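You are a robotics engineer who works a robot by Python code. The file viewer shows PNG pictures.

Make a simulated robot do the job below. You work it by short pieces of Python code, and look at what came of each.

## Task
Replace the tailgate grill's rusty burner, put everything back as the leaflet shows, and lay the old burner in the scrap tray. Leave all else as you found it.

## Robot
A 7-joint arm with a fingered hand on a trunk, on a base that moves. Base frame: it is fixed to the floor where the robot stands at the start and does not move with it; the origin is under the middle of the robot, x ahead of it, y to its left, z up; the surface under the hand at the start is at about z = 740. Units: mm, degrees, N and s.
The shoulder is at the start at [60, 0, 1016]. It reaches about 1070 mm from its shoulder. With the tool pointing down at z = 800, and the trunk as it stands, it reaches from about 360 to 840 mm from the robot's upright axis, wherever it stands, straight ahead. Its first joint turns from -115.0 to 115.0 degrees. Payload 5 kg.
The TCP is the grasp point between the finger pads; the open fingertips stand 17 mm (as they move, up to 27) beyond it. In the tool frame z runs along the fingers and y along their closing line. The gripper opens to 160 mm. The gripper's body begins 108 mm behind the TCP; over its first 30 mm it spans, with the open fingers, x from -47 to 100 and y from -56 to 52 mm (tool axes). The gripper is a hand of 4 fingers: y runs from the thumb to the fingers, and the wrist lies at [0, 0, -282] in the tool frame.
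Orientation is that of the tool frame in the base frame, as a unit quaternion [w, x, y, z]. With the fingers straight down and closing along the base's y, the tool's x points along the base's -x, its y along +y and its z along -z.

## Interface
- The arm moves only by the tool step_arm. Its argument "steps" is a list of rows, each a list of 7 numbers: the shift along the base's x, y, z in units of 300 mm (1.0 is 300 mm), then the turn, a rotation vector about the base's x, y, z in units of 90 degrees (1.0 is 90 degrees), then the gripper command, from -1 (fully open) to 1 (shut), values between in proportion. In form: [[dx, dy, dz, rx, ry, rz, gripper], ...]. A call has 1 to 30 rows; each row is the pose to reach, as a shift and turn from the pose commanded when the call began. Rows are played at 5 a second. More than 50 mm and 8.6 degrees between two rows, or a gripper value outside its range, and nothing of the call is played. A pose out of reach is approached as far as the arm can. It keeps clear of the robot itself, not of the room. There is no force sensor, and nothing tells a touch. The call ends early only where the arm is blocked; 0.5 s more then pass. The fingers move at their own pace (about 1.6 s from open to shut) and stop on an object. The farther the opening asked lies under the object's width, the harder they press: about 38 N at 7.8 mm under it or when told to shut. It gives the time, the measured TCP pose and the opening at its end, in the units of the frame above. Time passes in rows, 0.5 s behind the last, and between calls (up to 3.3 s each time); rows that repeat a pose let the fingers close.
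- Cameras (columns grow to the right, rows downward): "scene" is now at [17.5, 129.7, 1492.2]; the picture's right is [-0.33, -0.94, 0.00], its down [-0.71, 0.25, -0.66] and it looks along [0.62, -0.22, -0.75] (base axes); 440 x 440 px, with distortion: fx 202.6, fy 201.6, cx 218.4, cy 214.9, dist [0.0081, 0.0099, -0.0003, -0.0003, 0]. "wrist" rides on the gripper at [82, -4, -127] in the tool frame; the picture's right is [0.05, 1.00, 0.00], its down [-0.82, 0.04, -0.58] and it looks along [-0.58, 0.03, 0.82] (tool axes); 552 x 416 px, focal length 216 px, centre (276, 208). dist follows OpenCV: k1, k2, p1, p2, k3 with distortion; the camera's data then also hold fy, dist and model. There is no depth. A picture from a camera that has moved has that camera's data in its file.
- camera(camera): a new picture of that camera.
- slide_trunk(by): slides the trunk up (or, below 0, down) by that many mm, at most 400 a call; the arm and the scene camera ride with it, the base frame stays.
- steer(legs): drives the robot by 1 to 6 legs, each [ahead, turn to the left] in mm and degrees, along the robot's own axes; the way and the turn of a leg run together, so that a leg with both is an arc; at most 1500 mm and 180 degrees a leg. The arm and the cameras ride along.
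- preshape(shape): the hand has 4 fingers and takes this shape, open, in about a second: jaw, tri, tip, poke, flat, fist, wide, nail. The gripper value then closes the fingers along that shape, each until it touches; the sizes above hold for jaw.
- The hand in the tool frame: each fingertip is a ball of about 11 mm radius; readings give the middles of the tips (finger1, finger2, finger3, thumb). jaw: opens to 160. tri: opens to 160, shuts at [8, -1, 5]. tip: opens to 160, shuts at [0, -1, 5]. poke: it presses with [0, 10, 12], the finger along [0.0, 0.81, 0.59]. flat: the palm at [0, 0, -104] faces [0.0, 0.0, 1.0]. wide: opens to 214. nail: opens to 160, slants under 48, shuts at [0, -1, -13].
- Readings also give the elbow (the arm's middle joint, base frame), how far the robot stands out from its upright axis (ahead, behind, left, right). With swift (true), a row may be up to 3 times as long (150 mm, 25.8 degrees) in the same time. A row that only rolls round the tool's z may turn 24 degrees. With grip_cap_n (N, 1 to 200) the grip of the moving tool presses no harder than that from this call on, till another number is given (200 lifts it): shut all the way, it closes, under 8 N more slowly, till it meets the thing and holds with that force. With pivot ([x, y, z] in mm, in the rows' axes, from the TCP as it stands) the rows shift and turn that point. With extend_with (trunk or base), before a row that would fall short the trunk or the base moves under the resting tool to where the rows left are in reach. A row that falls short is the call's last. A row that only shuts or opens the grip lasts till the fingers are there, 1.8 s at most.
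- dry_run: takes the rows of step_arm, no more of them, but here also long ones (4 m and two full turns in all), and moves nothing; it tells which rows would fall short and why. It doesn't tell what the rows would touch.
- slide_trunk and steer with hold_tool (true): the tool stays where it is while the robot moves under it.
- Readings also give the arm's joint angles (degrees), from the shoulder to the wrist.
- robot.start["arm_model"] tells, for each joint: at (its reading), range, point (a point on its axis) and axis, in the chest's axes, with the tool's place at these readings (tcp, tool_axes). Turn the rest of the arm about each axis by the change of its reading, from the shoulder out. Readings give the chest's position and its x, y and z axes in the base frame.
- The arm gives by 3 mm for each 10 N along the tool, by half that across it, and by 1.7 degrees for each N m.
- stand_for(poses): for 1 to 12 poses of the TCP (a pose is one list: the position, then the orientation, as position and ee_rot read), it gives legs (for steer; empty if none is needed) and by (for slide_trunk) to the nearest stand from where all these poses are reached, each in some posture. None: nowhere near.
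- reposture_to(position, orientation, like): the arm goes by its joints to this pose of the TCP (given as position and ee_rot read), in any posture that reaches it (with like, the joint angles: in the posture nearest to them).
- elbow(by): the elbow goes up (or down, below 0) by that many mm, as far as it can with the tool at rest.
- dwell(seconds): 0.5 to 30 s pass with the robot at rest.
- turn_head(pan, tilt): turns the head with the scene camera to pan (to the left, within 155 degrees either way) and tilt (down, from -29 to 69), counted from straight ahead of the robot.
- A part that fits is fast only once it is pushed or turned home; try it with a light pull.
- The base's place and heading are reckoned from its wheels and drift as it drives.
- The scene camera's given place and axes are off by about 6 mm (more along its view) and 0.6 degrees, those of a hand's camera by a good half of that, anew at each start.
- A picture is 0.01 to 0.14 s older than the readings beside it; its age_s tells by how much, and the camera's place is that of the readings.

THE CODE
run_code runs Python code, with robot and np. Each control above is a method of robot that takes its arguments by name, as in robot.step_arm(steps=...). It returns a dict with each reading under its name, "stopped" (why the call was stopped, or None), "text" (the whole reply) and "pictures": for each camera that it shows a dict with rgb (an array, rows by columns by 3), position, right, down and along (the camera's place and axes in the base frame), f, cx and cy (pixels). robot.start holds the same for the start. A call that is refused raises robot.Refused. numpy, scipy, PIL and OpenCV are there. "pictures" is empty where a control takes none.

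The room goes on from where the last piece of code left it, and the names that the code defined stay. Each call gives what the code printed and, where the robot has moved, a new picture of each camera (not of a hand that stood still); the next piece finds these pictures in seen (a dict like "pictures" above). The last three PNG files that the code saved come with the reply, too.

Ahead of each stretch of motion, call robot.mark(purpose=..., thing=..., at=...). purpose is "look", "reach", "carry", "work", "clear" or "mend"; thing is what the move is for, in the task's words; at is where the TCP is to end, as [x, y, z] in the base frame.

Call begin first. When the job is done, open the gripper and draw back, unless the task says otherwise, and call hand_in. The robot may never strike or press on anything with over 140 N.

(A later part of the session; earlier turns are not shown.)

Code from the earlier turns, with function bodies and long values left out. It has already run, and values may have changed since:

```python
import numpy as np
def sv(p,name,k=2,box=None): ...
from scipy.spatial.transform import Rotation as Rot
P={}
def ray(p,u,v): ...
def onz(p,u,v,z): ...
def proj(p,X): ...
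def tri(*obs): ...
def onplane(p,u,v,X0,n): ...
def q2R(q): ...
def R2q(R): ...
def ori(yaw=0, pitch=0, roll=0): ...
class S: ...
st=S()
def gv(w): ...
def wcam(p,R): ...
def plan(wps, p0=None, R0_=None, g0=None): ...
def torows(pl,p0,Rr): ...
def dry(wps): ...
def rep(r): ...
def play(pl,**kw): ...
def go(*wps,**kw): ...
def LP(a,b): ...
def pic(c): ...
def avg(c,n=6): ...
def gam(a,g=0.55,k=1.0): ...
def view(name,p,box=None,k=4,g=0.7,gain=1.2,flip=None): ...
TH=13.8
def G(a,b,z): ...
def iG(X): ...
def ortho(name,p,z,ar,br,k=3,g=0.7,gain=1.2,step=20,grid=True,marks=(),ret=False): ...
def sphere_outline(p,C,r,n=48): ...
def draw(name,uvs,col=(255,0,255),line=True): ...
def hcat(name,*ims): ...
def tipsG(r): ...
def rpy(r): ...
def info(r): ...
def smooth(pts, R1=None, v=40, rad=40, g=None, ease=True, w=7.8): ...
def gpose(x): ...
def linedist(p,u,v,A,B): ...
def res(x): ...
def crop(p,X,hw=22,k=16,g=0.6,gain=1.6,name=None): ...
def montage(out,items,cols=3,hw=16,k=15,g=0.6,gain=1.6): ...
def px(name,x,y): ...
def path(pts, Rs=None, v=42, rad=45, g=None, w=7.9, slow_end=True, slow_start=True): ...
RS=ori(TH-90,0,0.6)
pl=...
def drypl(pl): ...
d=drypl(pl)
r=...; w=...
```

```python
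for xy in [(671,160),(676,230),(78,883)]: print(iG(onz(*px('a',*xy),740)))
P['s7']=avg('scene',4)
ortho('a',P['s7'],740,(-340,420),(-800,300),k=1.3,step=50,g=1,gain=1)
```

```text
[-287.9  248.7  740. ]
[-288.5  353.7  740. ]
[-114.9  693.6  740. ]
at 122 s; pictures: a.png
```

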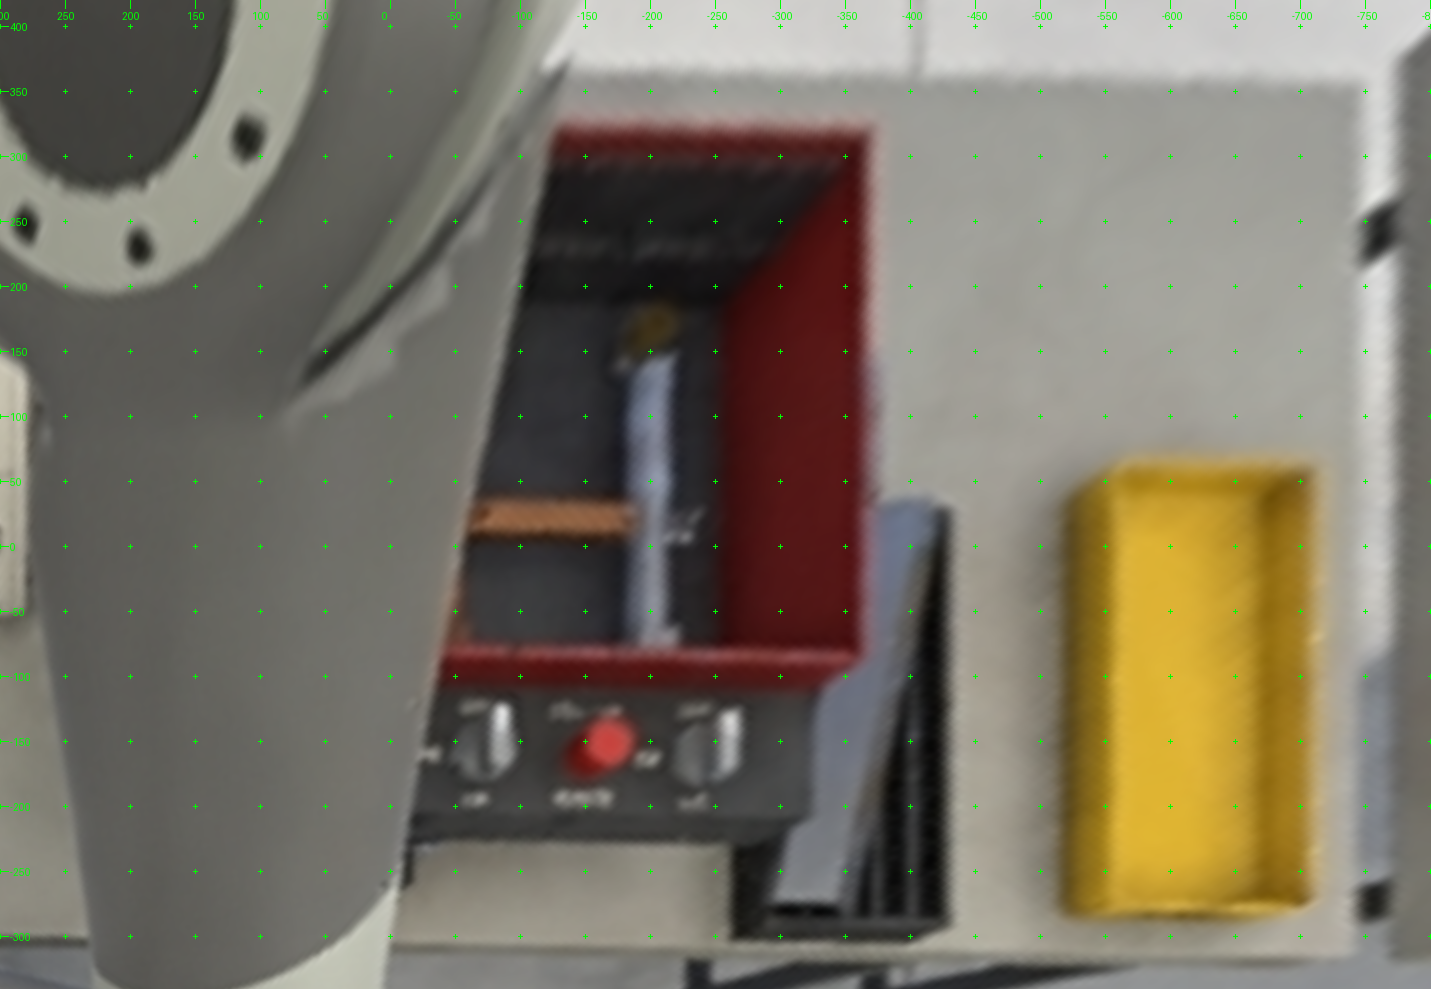

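```python
r=go(dict(p=G(-249,598,770),n=2),dict(p=G(-249,598,757.5),n=3));info(r)
robot.mark(purpose='clear',thing='right heat tent',at=G(-250,598,800).tolist())
r=go(dict(p=G(-251,598,758.5),g=gv(66),gnow=True,n=3),dict(p=G(-252,598,805),v=17));info(r)
P['w39']=w=avg('wrist',2)
view('a',w,None,2.2,0.8,1.1)
```

```text
t 123.7 pos [198.6 420.8 759.3] err [0.1 0.5 1.8] rot err [0.1 0.2 0. ] w 49.7 stopped None q [-35.0, 31.6, 42.6, 123.1, -47.5, 43.9, 77.8]
tcp [-248.8  598.4  759.3] rot [  0.5  -0.2 -90. ] w 49.7 tips [[-216.4, 628.5, 753.3], [-218.5, 598.4, 753.1], [-217.7, 568.7, 753.4], [-290.3, 598.2, 755.2]]
t 126.2 pos [196.4 420.7 804.9] err [ 0.8  1.1 -0.1] rot err [0.1 0.2 0. ] w 66.9 stopped None q [-31.1, 26.1, 47.4, 122.5, -42.2, 49.5, 71.0]
tcp [-251.   598.9  804.9] rot [  0.5  -0.2 -90. ] w 66.9 tips [[-207.6, 628.8, 799.3], [-207.5, 599.0, 799.7], [-208.1, 568.8, 798.7], [-297.0, 598.9, 800.8]]
at 126 s; pictures: scene, wrist, a.png
```

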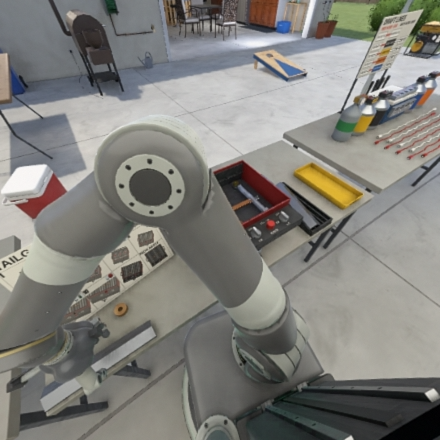

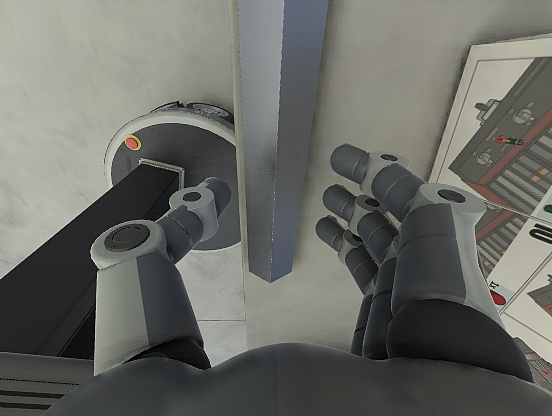

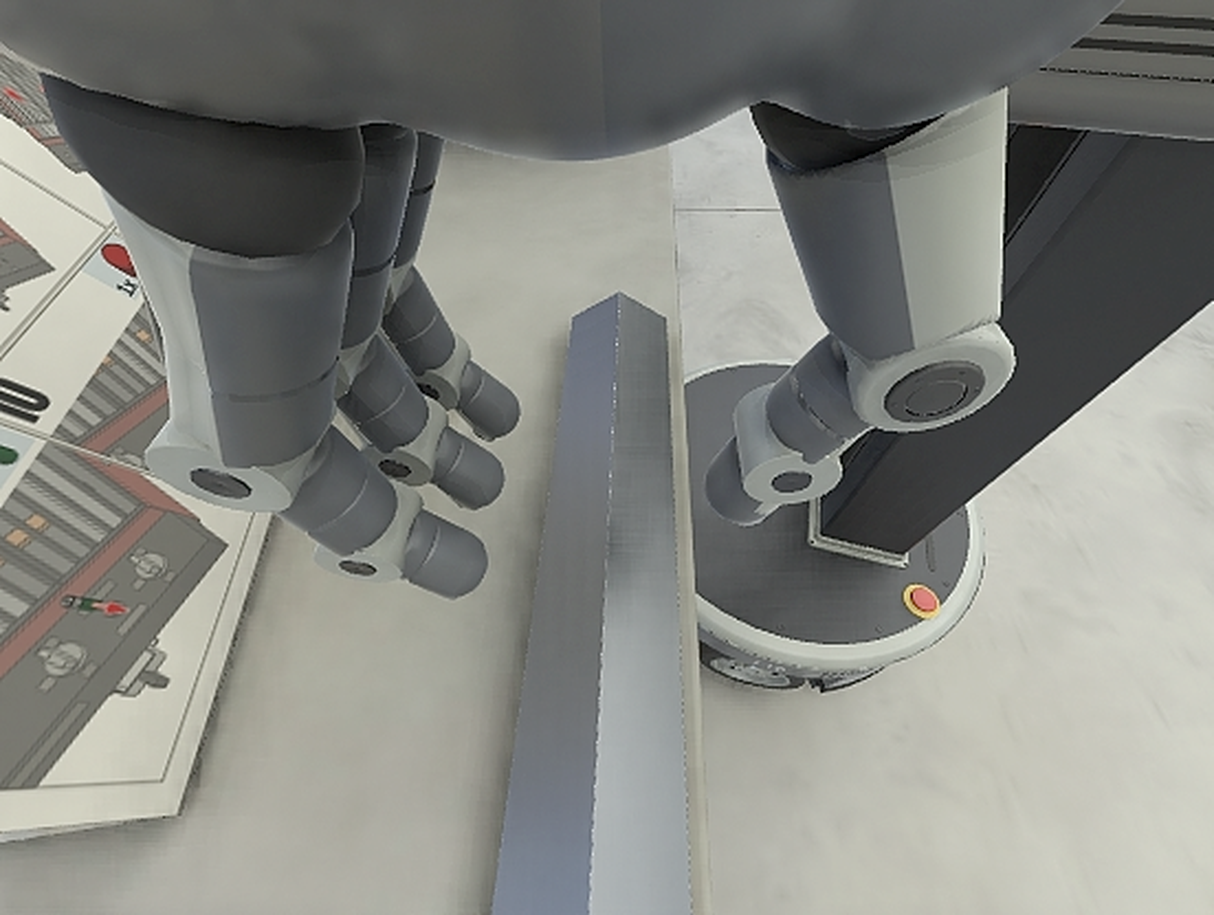

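```python
robot.mark(purpose='reach',thing='left heat tent',at=G(0,139.5,860).tolist())
RL=ori(TH,0,4)
pl=path([G(-240,520,900),G(-130,220,955),G(0,139.5,945),G(0,139.5,886)],Rs=[ori(TH-85),ori(TH-25),RL,None],v=44,rad=40,g=gv(62))
d=drypl(pl);print(len(pl),d)
if d.startswith('every'):
    r=play(pl);info(r)
    P['w40']=w=avg('wrist',2);print(iG(w['position']))
    ortho('b',w,857.5,(-110,170),(-40,240),k=4,g=0.6,gain=1.4)
```

```text
19 every row is in reach
t 130.4 pos [550.   34.9 885.9] err [ 0.3  0.4 -0.1] rot err [ 0.1 -0.2  0.1] w 62.3 stopped None q [15.8, 18.8, 20.5, 109.2, -20.1, 62.9, -115.3]
tcp [  0.4 139.8 885.9] rot [ 4.  -0.3  0.1] w 62.3 tips [[-29.0, 180.8, 882.6], [0.4, 180.9, 883.0], [30.5, 180.8, 883.1], [0.1, 96.1, 878.6]]
[ -81.9  124.6 1011.9]
at 130 s; pictures: scene, wrist, b.png
```

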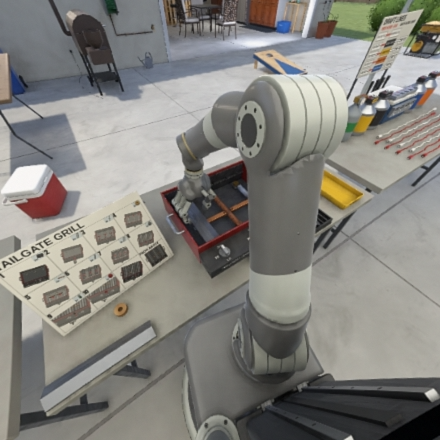

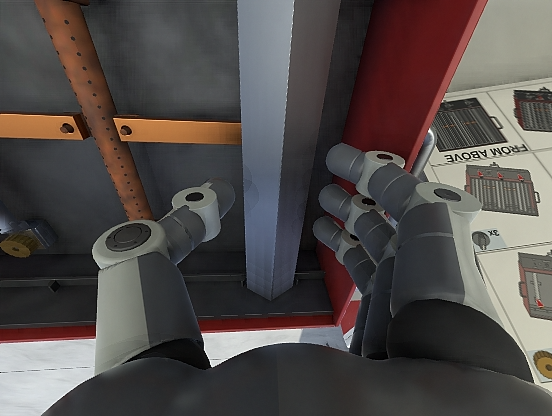

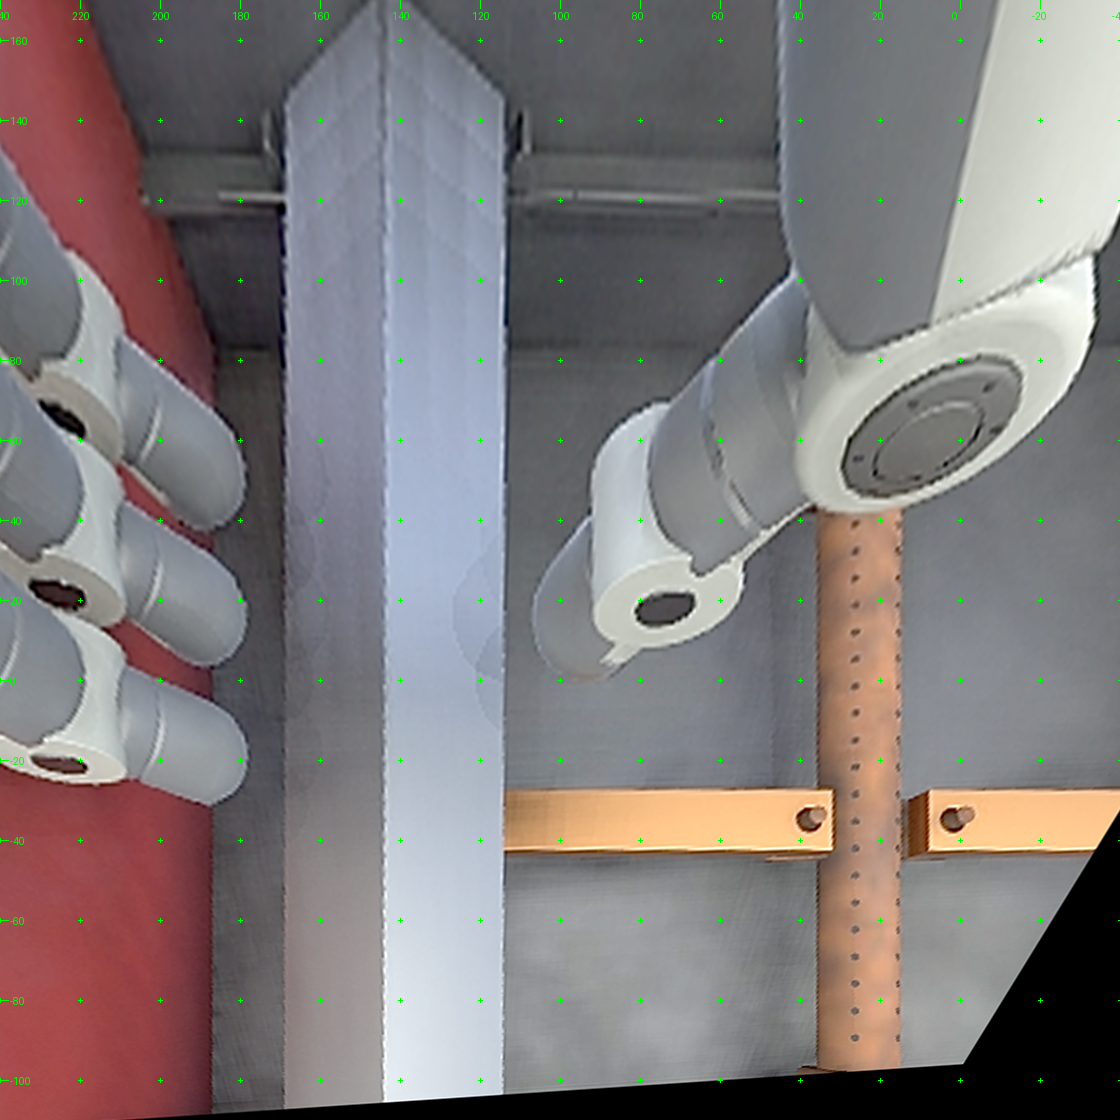

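```python
r=go(dict(p=G(0,141.8,877)),dict(p=G(0,141.8,868)),dict(p=G(0,141.8,860),n=2));info(r)
r=go(dict(g=1.0),dict(n=1));info(r)
if 47<r['gripper_width']<55:
    robot.mark(purpose='carry',thing='left heat tent',at=G(-191,372,759).tolist())
    r=go(dict(p=G(1,141.8,865),n=2),dict(p=G(1,141.8,885),v=7),dict(p=G(1,141.8,926),v=14));info(r)
P['w41']=w=avg('wrist',2)
view('a',w,None,2.2,0.6,1.4)
```

```text
t 131.5 pos [547.8  37.3 859.8] err [-1.4  0.6 -0.2] rot err [ 0.2 -0.2  0.1] w 62.3 stopped None q [15.2, 20.9, 20.3, 110.6, -19.7, 58.7, -113.2]
tcp [ -1.2 142.7 859.8] rot [ 4.1 -0.3  0.1] w 62.3 tips [[-30.6, 183.7, 856.6], [-1.2, 183.7, 856.9], [28.9, 183.7, 857.1], [-1.5, 99.0, 852.4]]
t 132.7 pos [547.9  37.1 859.9] err [-1.3  0.4 -0.1] rot err [ 0.2 -0.2  0.1] w 50.7 stopped None q [15.3, 20.9, 20.3, 110.6, -19.6, 58.7, -113.3]
tcp [ -1.1 142.5 859.9] rot [ 4.1 -0.3  0.1] w 50.7 tips [[-31.3, 178.9, 856.2], [-1.6, 179.1, 856.6], [28.9, 178.1, 855.6], [-1.2, 105.1, 853.1]]
t 134.8 pos [549.1  37.8 926.2] err [-1.   0.9  0.2] rot err [ 0.2 -0.3  0.1] w 50.5 stopped None q [16.2, 15.6, 21.0, 106.8, -20.8, 69.3, -117.9]
tcp [  0.2 142.9 926.2] rot [ 4.1 -0.4  0.1] w 50.5 tips [[-29.9, 179.3, 922.4], [-0.3, 177.9, 922.5], [30.3, 178.4, 921.9], [0.1, 105.5, 919.4]]
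at 135 s; pictures: scene, wrist, a.png
```

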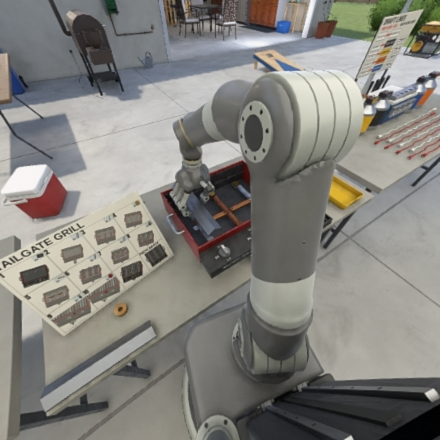

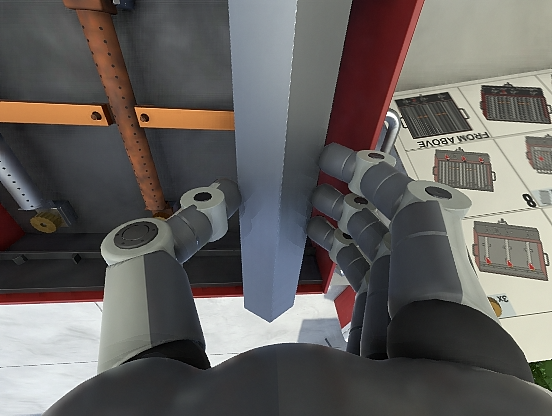

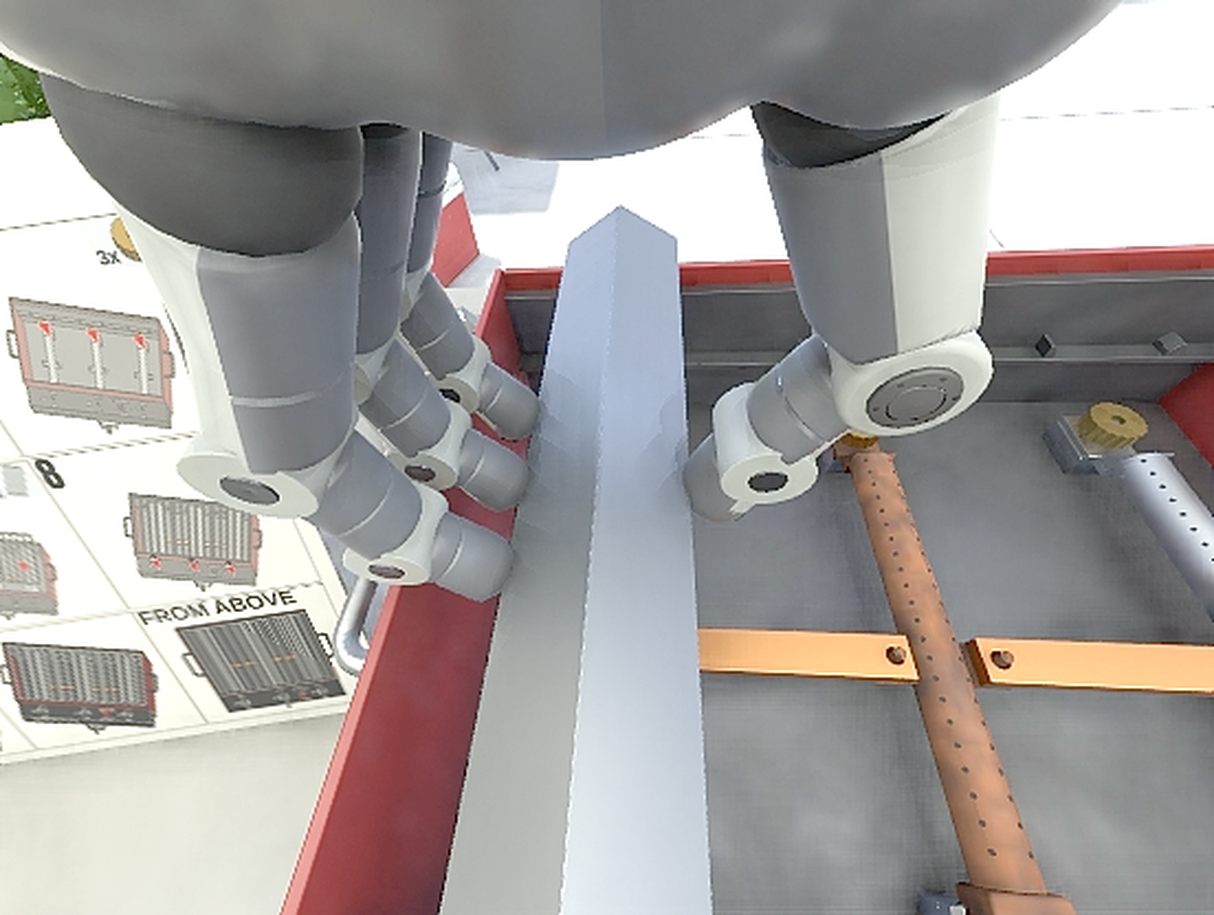

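```python
RB=ori(TH-90,0,4)
pl=path([G(-20,145,958),G(-150,250,958),G(-191,374,930),G(-191,374,805)],Rs=[ori(TH-4,0,4),ori(TH-78,0,4),RB,None],v=40)
d=drypl(pl);print(len(pl),d)
if d.startswith('every'):
    r=play(pl);info(r)
    P['w42']=w=avg('wrist',2)
    view('a',w,None,2.2,0.8,1.1)
    P['s8']=avg('scene',6)
    view('b',P['s8'],(30,200,260,430),5,0.8,1.1)
```

```text
20 every row is in reach
t 139.0 pos [308.6 219.1 807.1] err [0.3 2.5 2.1] rot err [-0.   0.2  0.3] w 49.9 stopped None q [2.4, 6.4, 46.6, 143.0, -22.3, 34.8, 32.5]
tcp [-190.1  376.3  807.1] rot [  3.   -2.9 -89.7] w 49.9 tips [[-154.1, 407.4, 802.0], [-155.1, 377.0, 803.2], [-154.8, 346.1, 803.2], [-227.6, 376.3, 800.5]]
at 139 s; pictures: scene, wrist, a.png, b.png
```

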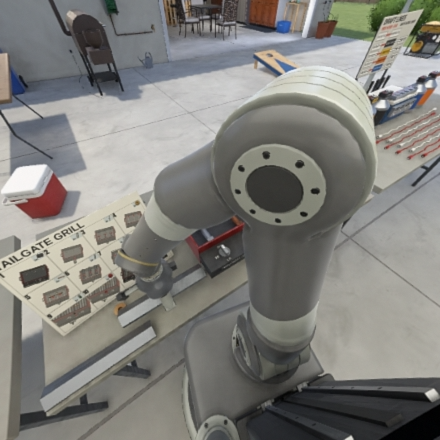

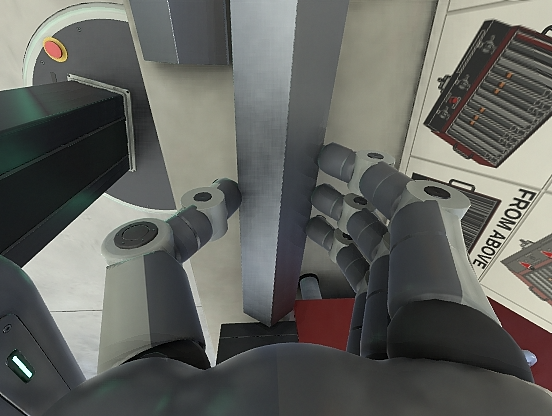

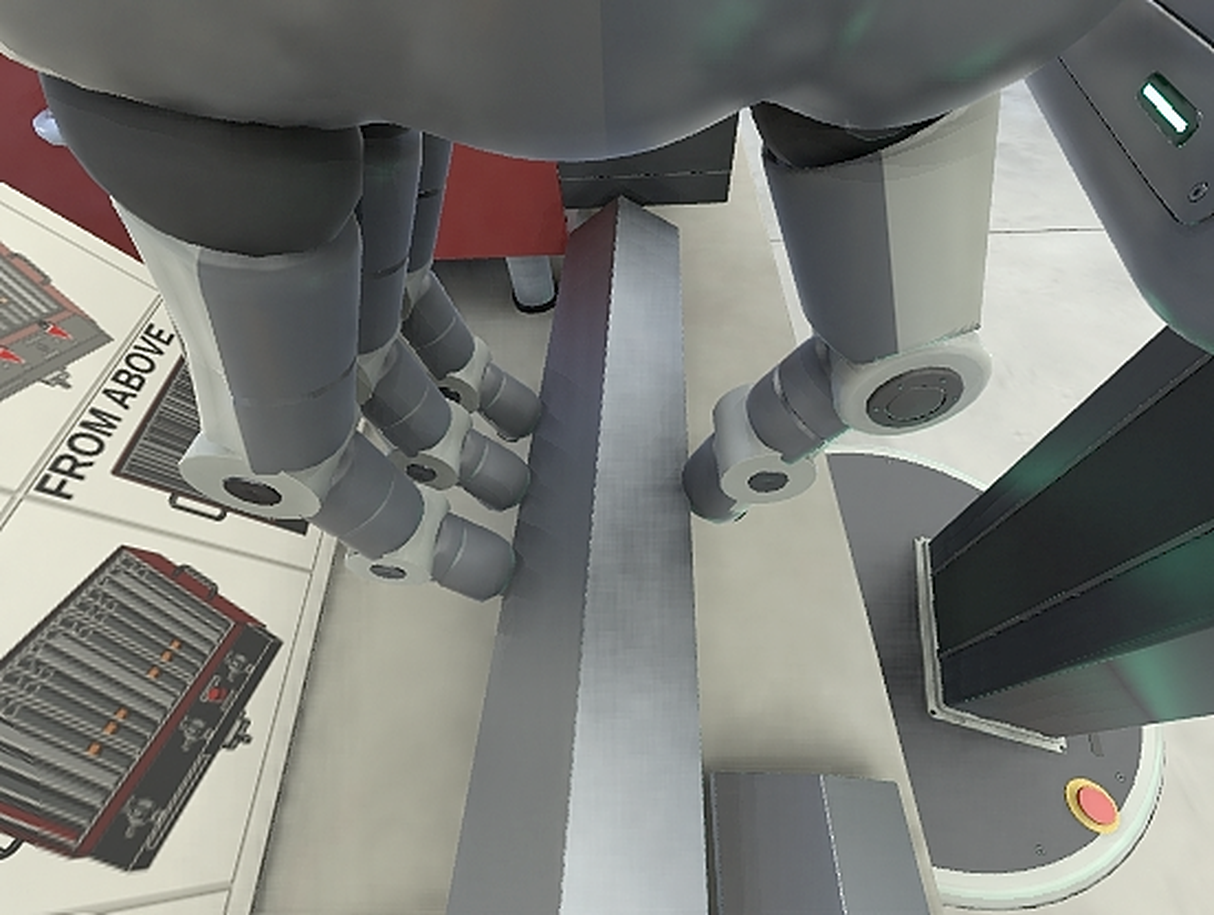

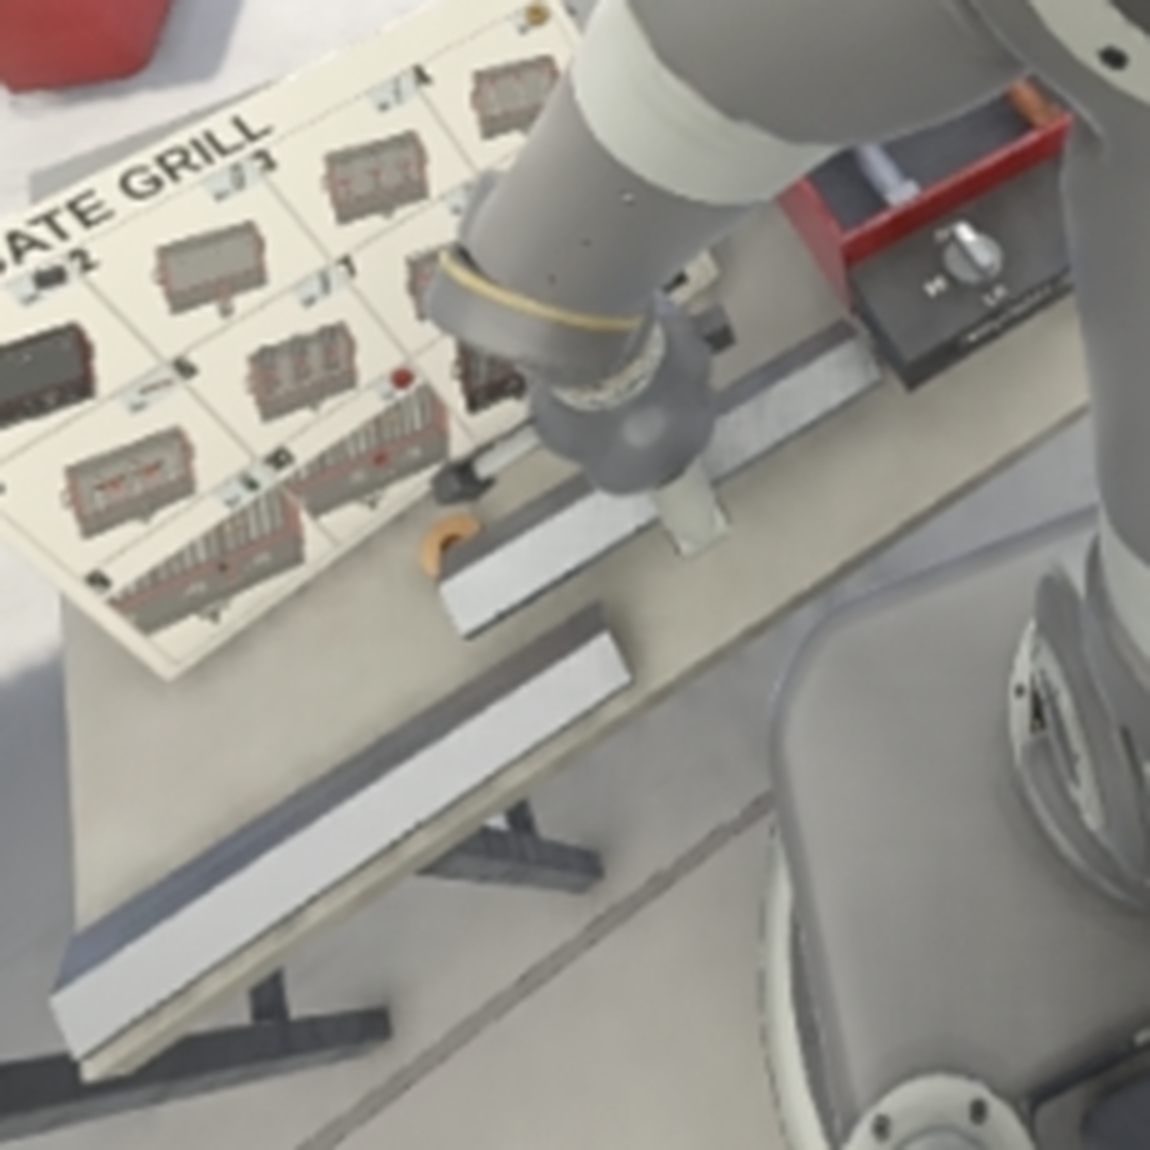

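```python
ea=iG(onz(*px('a',716,773),752.5));print(ea,iG(onz(*px('a',897,782),752.5)))
aB=float(np.clip(ea[0]+27+5.5+1,-193,-188));print(aB)
r=go(dict(p=G(aB,375,778),n=2),dict(p=G(aB,375,766),n=2),dict(p=G(aB,375,758.5),R=ori(TH-90,0,3),n=2));info(r)
robot.mark(purpose='clear',thing='left heat tent',at=G(aB,375,810).tolist())
r=go(dict(g=gv(66),gnow=True,n=3),dict(p=G(aB,375,810),v=17));info(r)
P['w43']=w=avg('wrist',2)
view('a',w,None,2.2,0.8,1.1)
```

```text
[-223.7  450.7  752.5] [-278.1  450.1  752.5]
-190.24528422825222
t 140.7 pos [311.1 217.7 769.1] err [ 2.3 -0.1 10.6] rot err [ 0.4 -2.3 -0.1] w 49.9 stopped None q [-6.4, 13.4, 38.6, 144.5, -36.0, 26.7, 50.3]
tcp [-188.   374.4  769.1] rot [  4.1  -4.3 -90.1] w 49.9 tips [[-152.8, 405.0, 767.5], [-157.2, 374.9, 767.9], [-157.7, 343.9, 766.5], [-226.1, 373.5, 761.7]]
t 143.4 pos [307.8 219.1 809.4] err [-1.   1.3 -0.6] rot err [ 0.2 -0.2 -0.2] w 66.2 stopped None q [3.4, 6.2, 47.2, 142.6, -21.0, 35.8, 30.8]
tcp [-190.9  376.5  809.4] rot [  2.6  -2.5 -90.1] w 66.2 tips [[-147.1, 407.0, 806.3], [-147.8, 377.6, 805.8], [-146.4, 346.6, 805.7], [-236.7, 376.3, 803.6]]
at 143 s; pictures: scene, wrist, a.png
```

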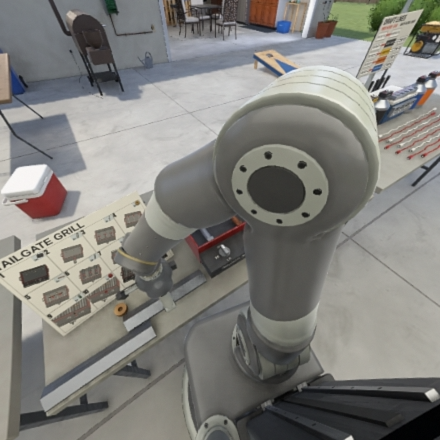

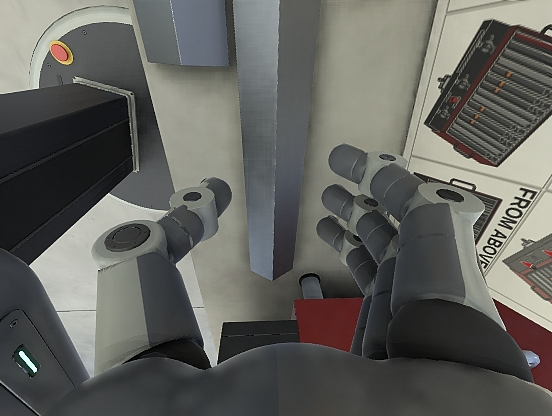

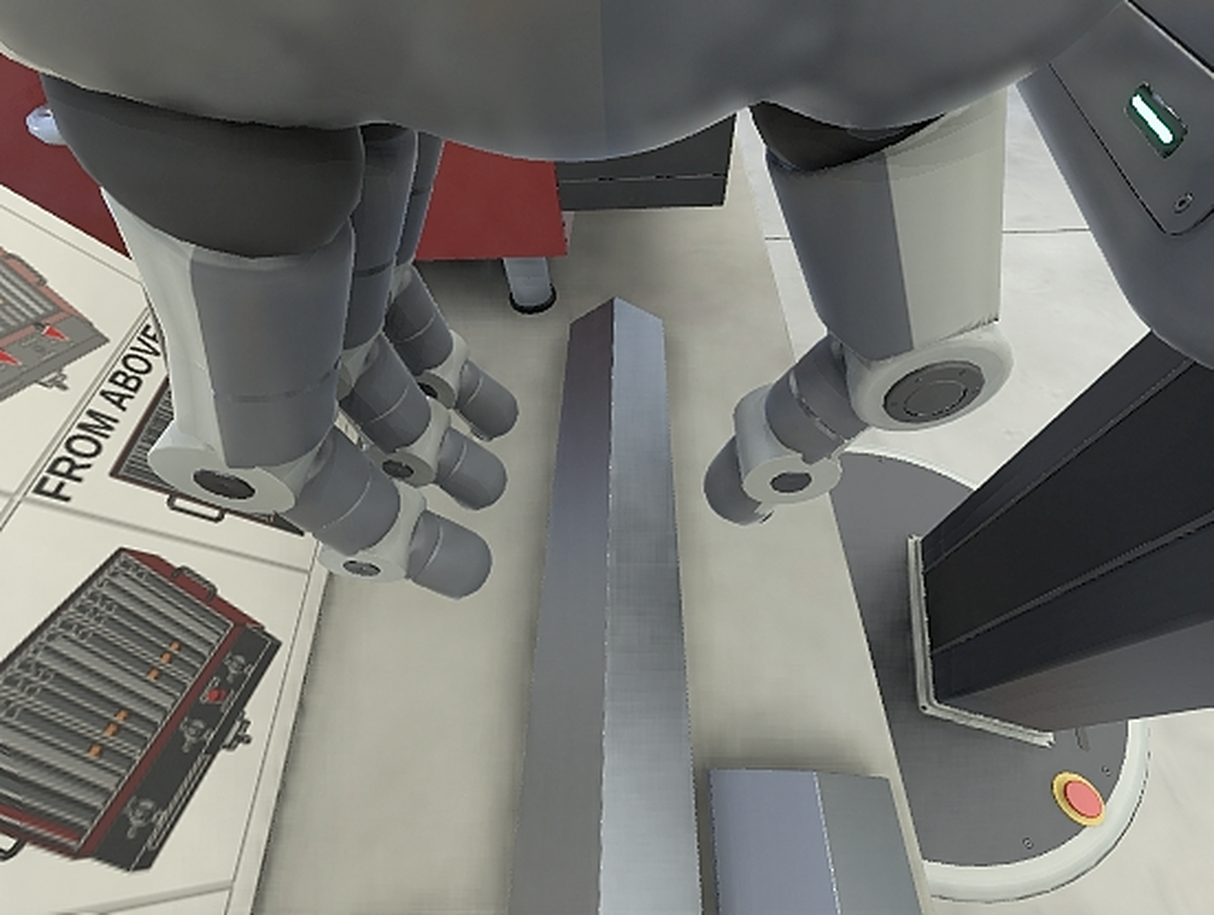

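```python
robot.mark(purpose='reach',thing='left crossover tube',at=G(-28,70,832).tolist())
RC=ori(TH-90,0,0)
pl=path([G(-180,360,955),G(-28,90,950),G(-27,70,875)],Rs=[RC,None,None],v=44,rad=50,g=gv(42))
d=drypl(pl);print(len(pl),d)
if d.startswith('every'):
    r=play(pl);info(r)
    P['w44']=w=avg('wrist',3);print(iG(w['position']))
    view('a',w,None,2.8,0.6,1.4)
    ortho('b',w,830,(-160,160),(-160,190),k=4,g=0.6,gain=1.4)
```

```text
15 every row is in reach
t 146.9 pos [540.2 -37.7 875.5] err [0.1 1.8 0.5] rot err [-0.   0.2  0. ] w 41.7 stopped None q [21.5, 18.0, 19.6, 111.9, -23.8, 60.1, -28.0]
tcp [-26.5  71.7 875.5] rot [ -0.1   0.1 -90. ] w 41.7 tips [[4.7, 101.8, 868.7], [6.0, 71.6, 869.6], [4.4, 41.6, 870.2], [-59.3, 71.6, 871.3]]
[ -31.1  153.1 1001.3]
at 147 s; pictures: scene, wrist, a.png, b.png
```

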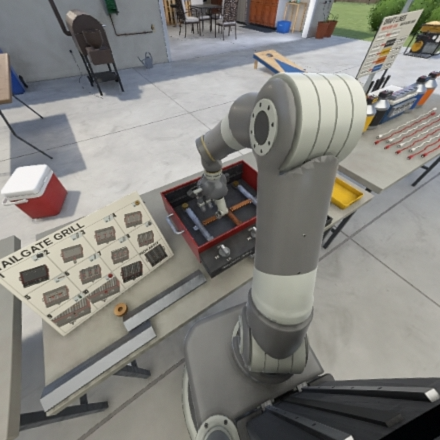

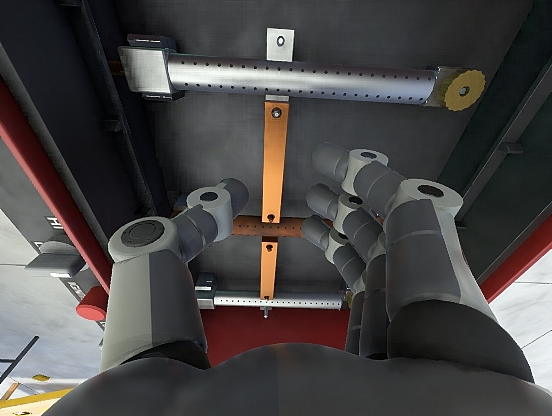

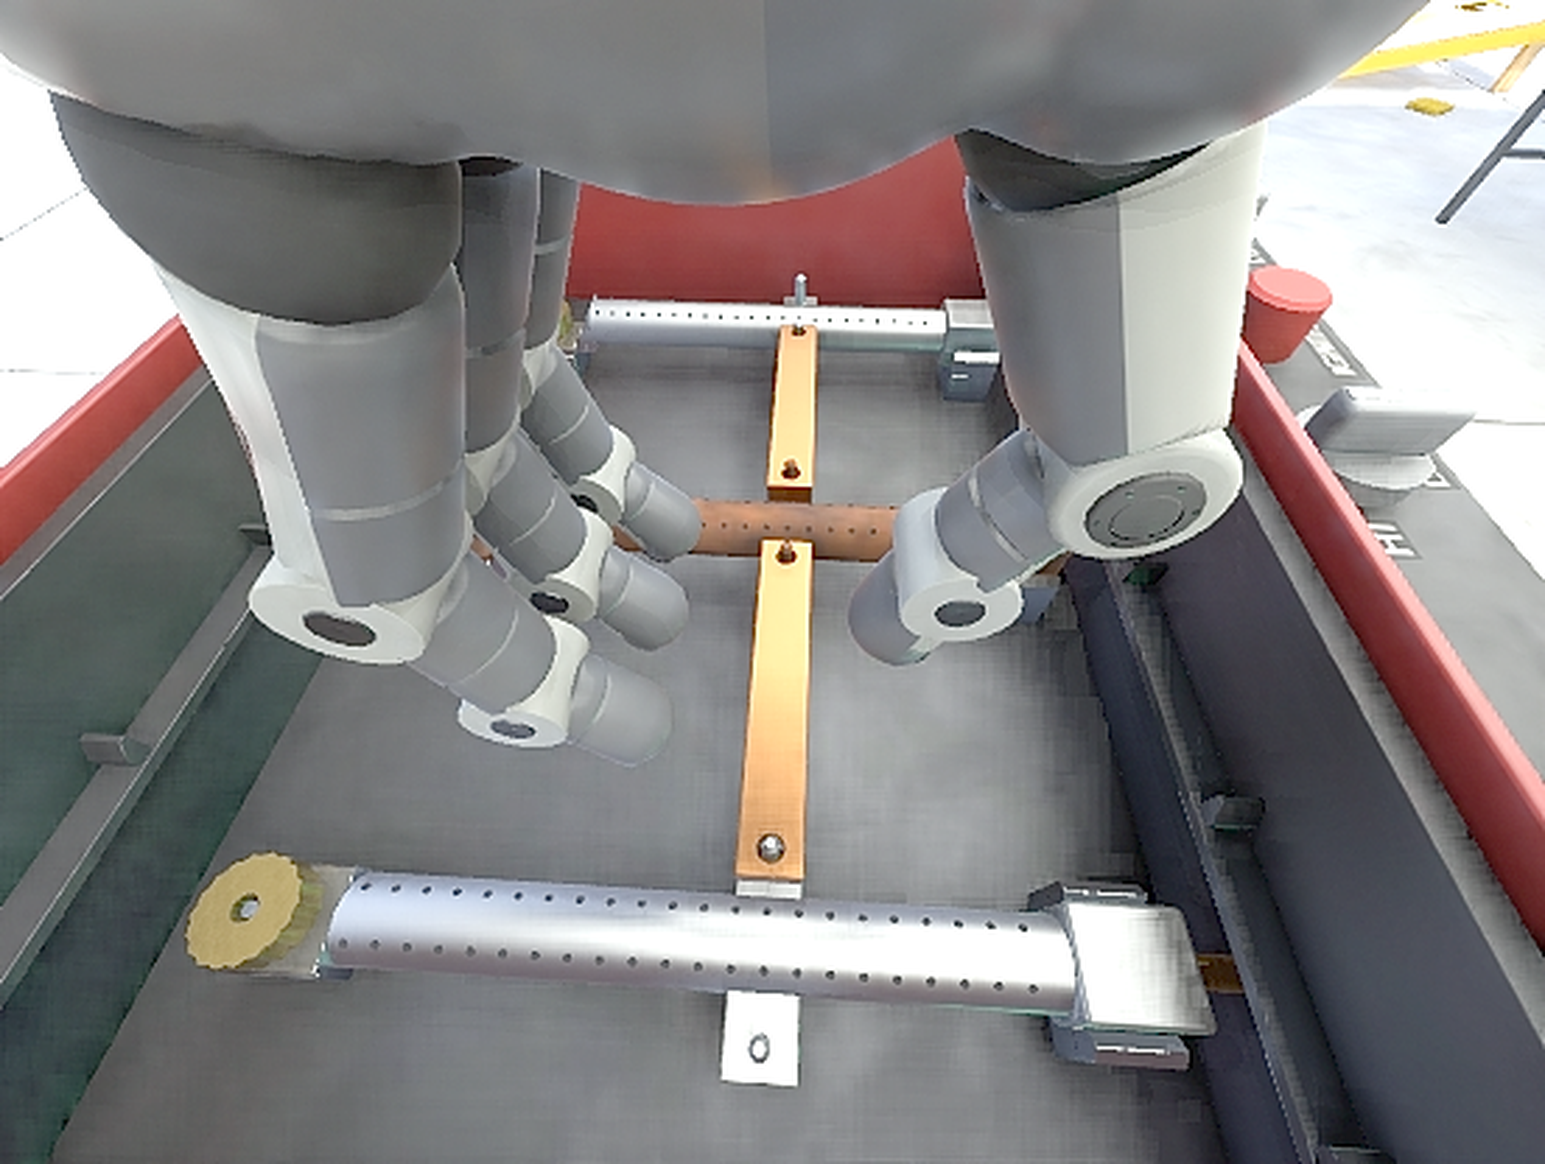

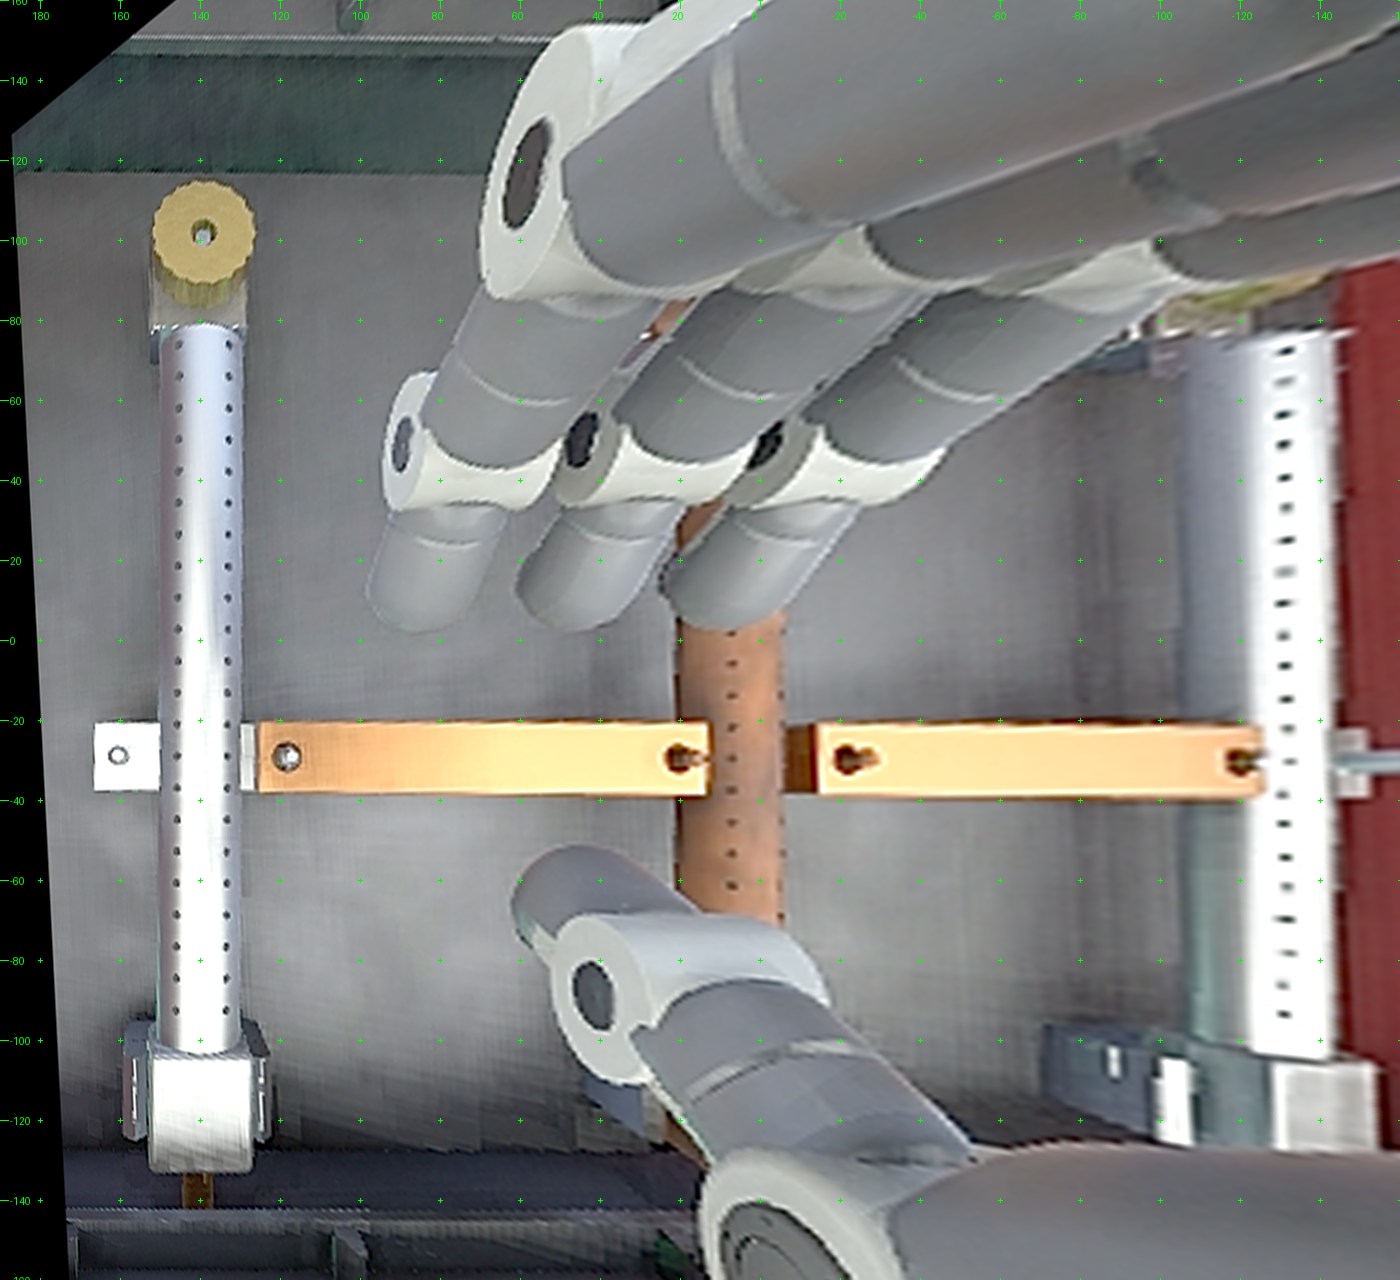

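```python
items=[('w35',G(-29,22,831)),('w35',G(-29,-20,831)),('w40',G(-29,22,831)),('w40',G(-29,-20,831)),
('w36',G(-29,22,831)),('w36',G(-29,-20,831)),('w44',G(-29,22,831)),('w44',G(-29,-20,831)),
('w37',G(-29,22,831)),('w37',G(-29,-20,831)),('w41',G(-29,22,831)),('w41',G(-29,-20,831))]
montage('a',items,cols=4,hw=18,k=10)
items=[('w35',G(104,1,826)),('w40',G(104,-137,826)),('w41',G(104,-137,826)),('w44',G(104,139,826)),('w36',G(104,139,826)),('w44',G(-29,118,831)),('w44',G(-29,-116,831)),('w44',G(-29,160,822))]
montage('b',items,cols=4,hw=22,k=8)
```

```text
at 147 s; pictures: a.png, b.png
```

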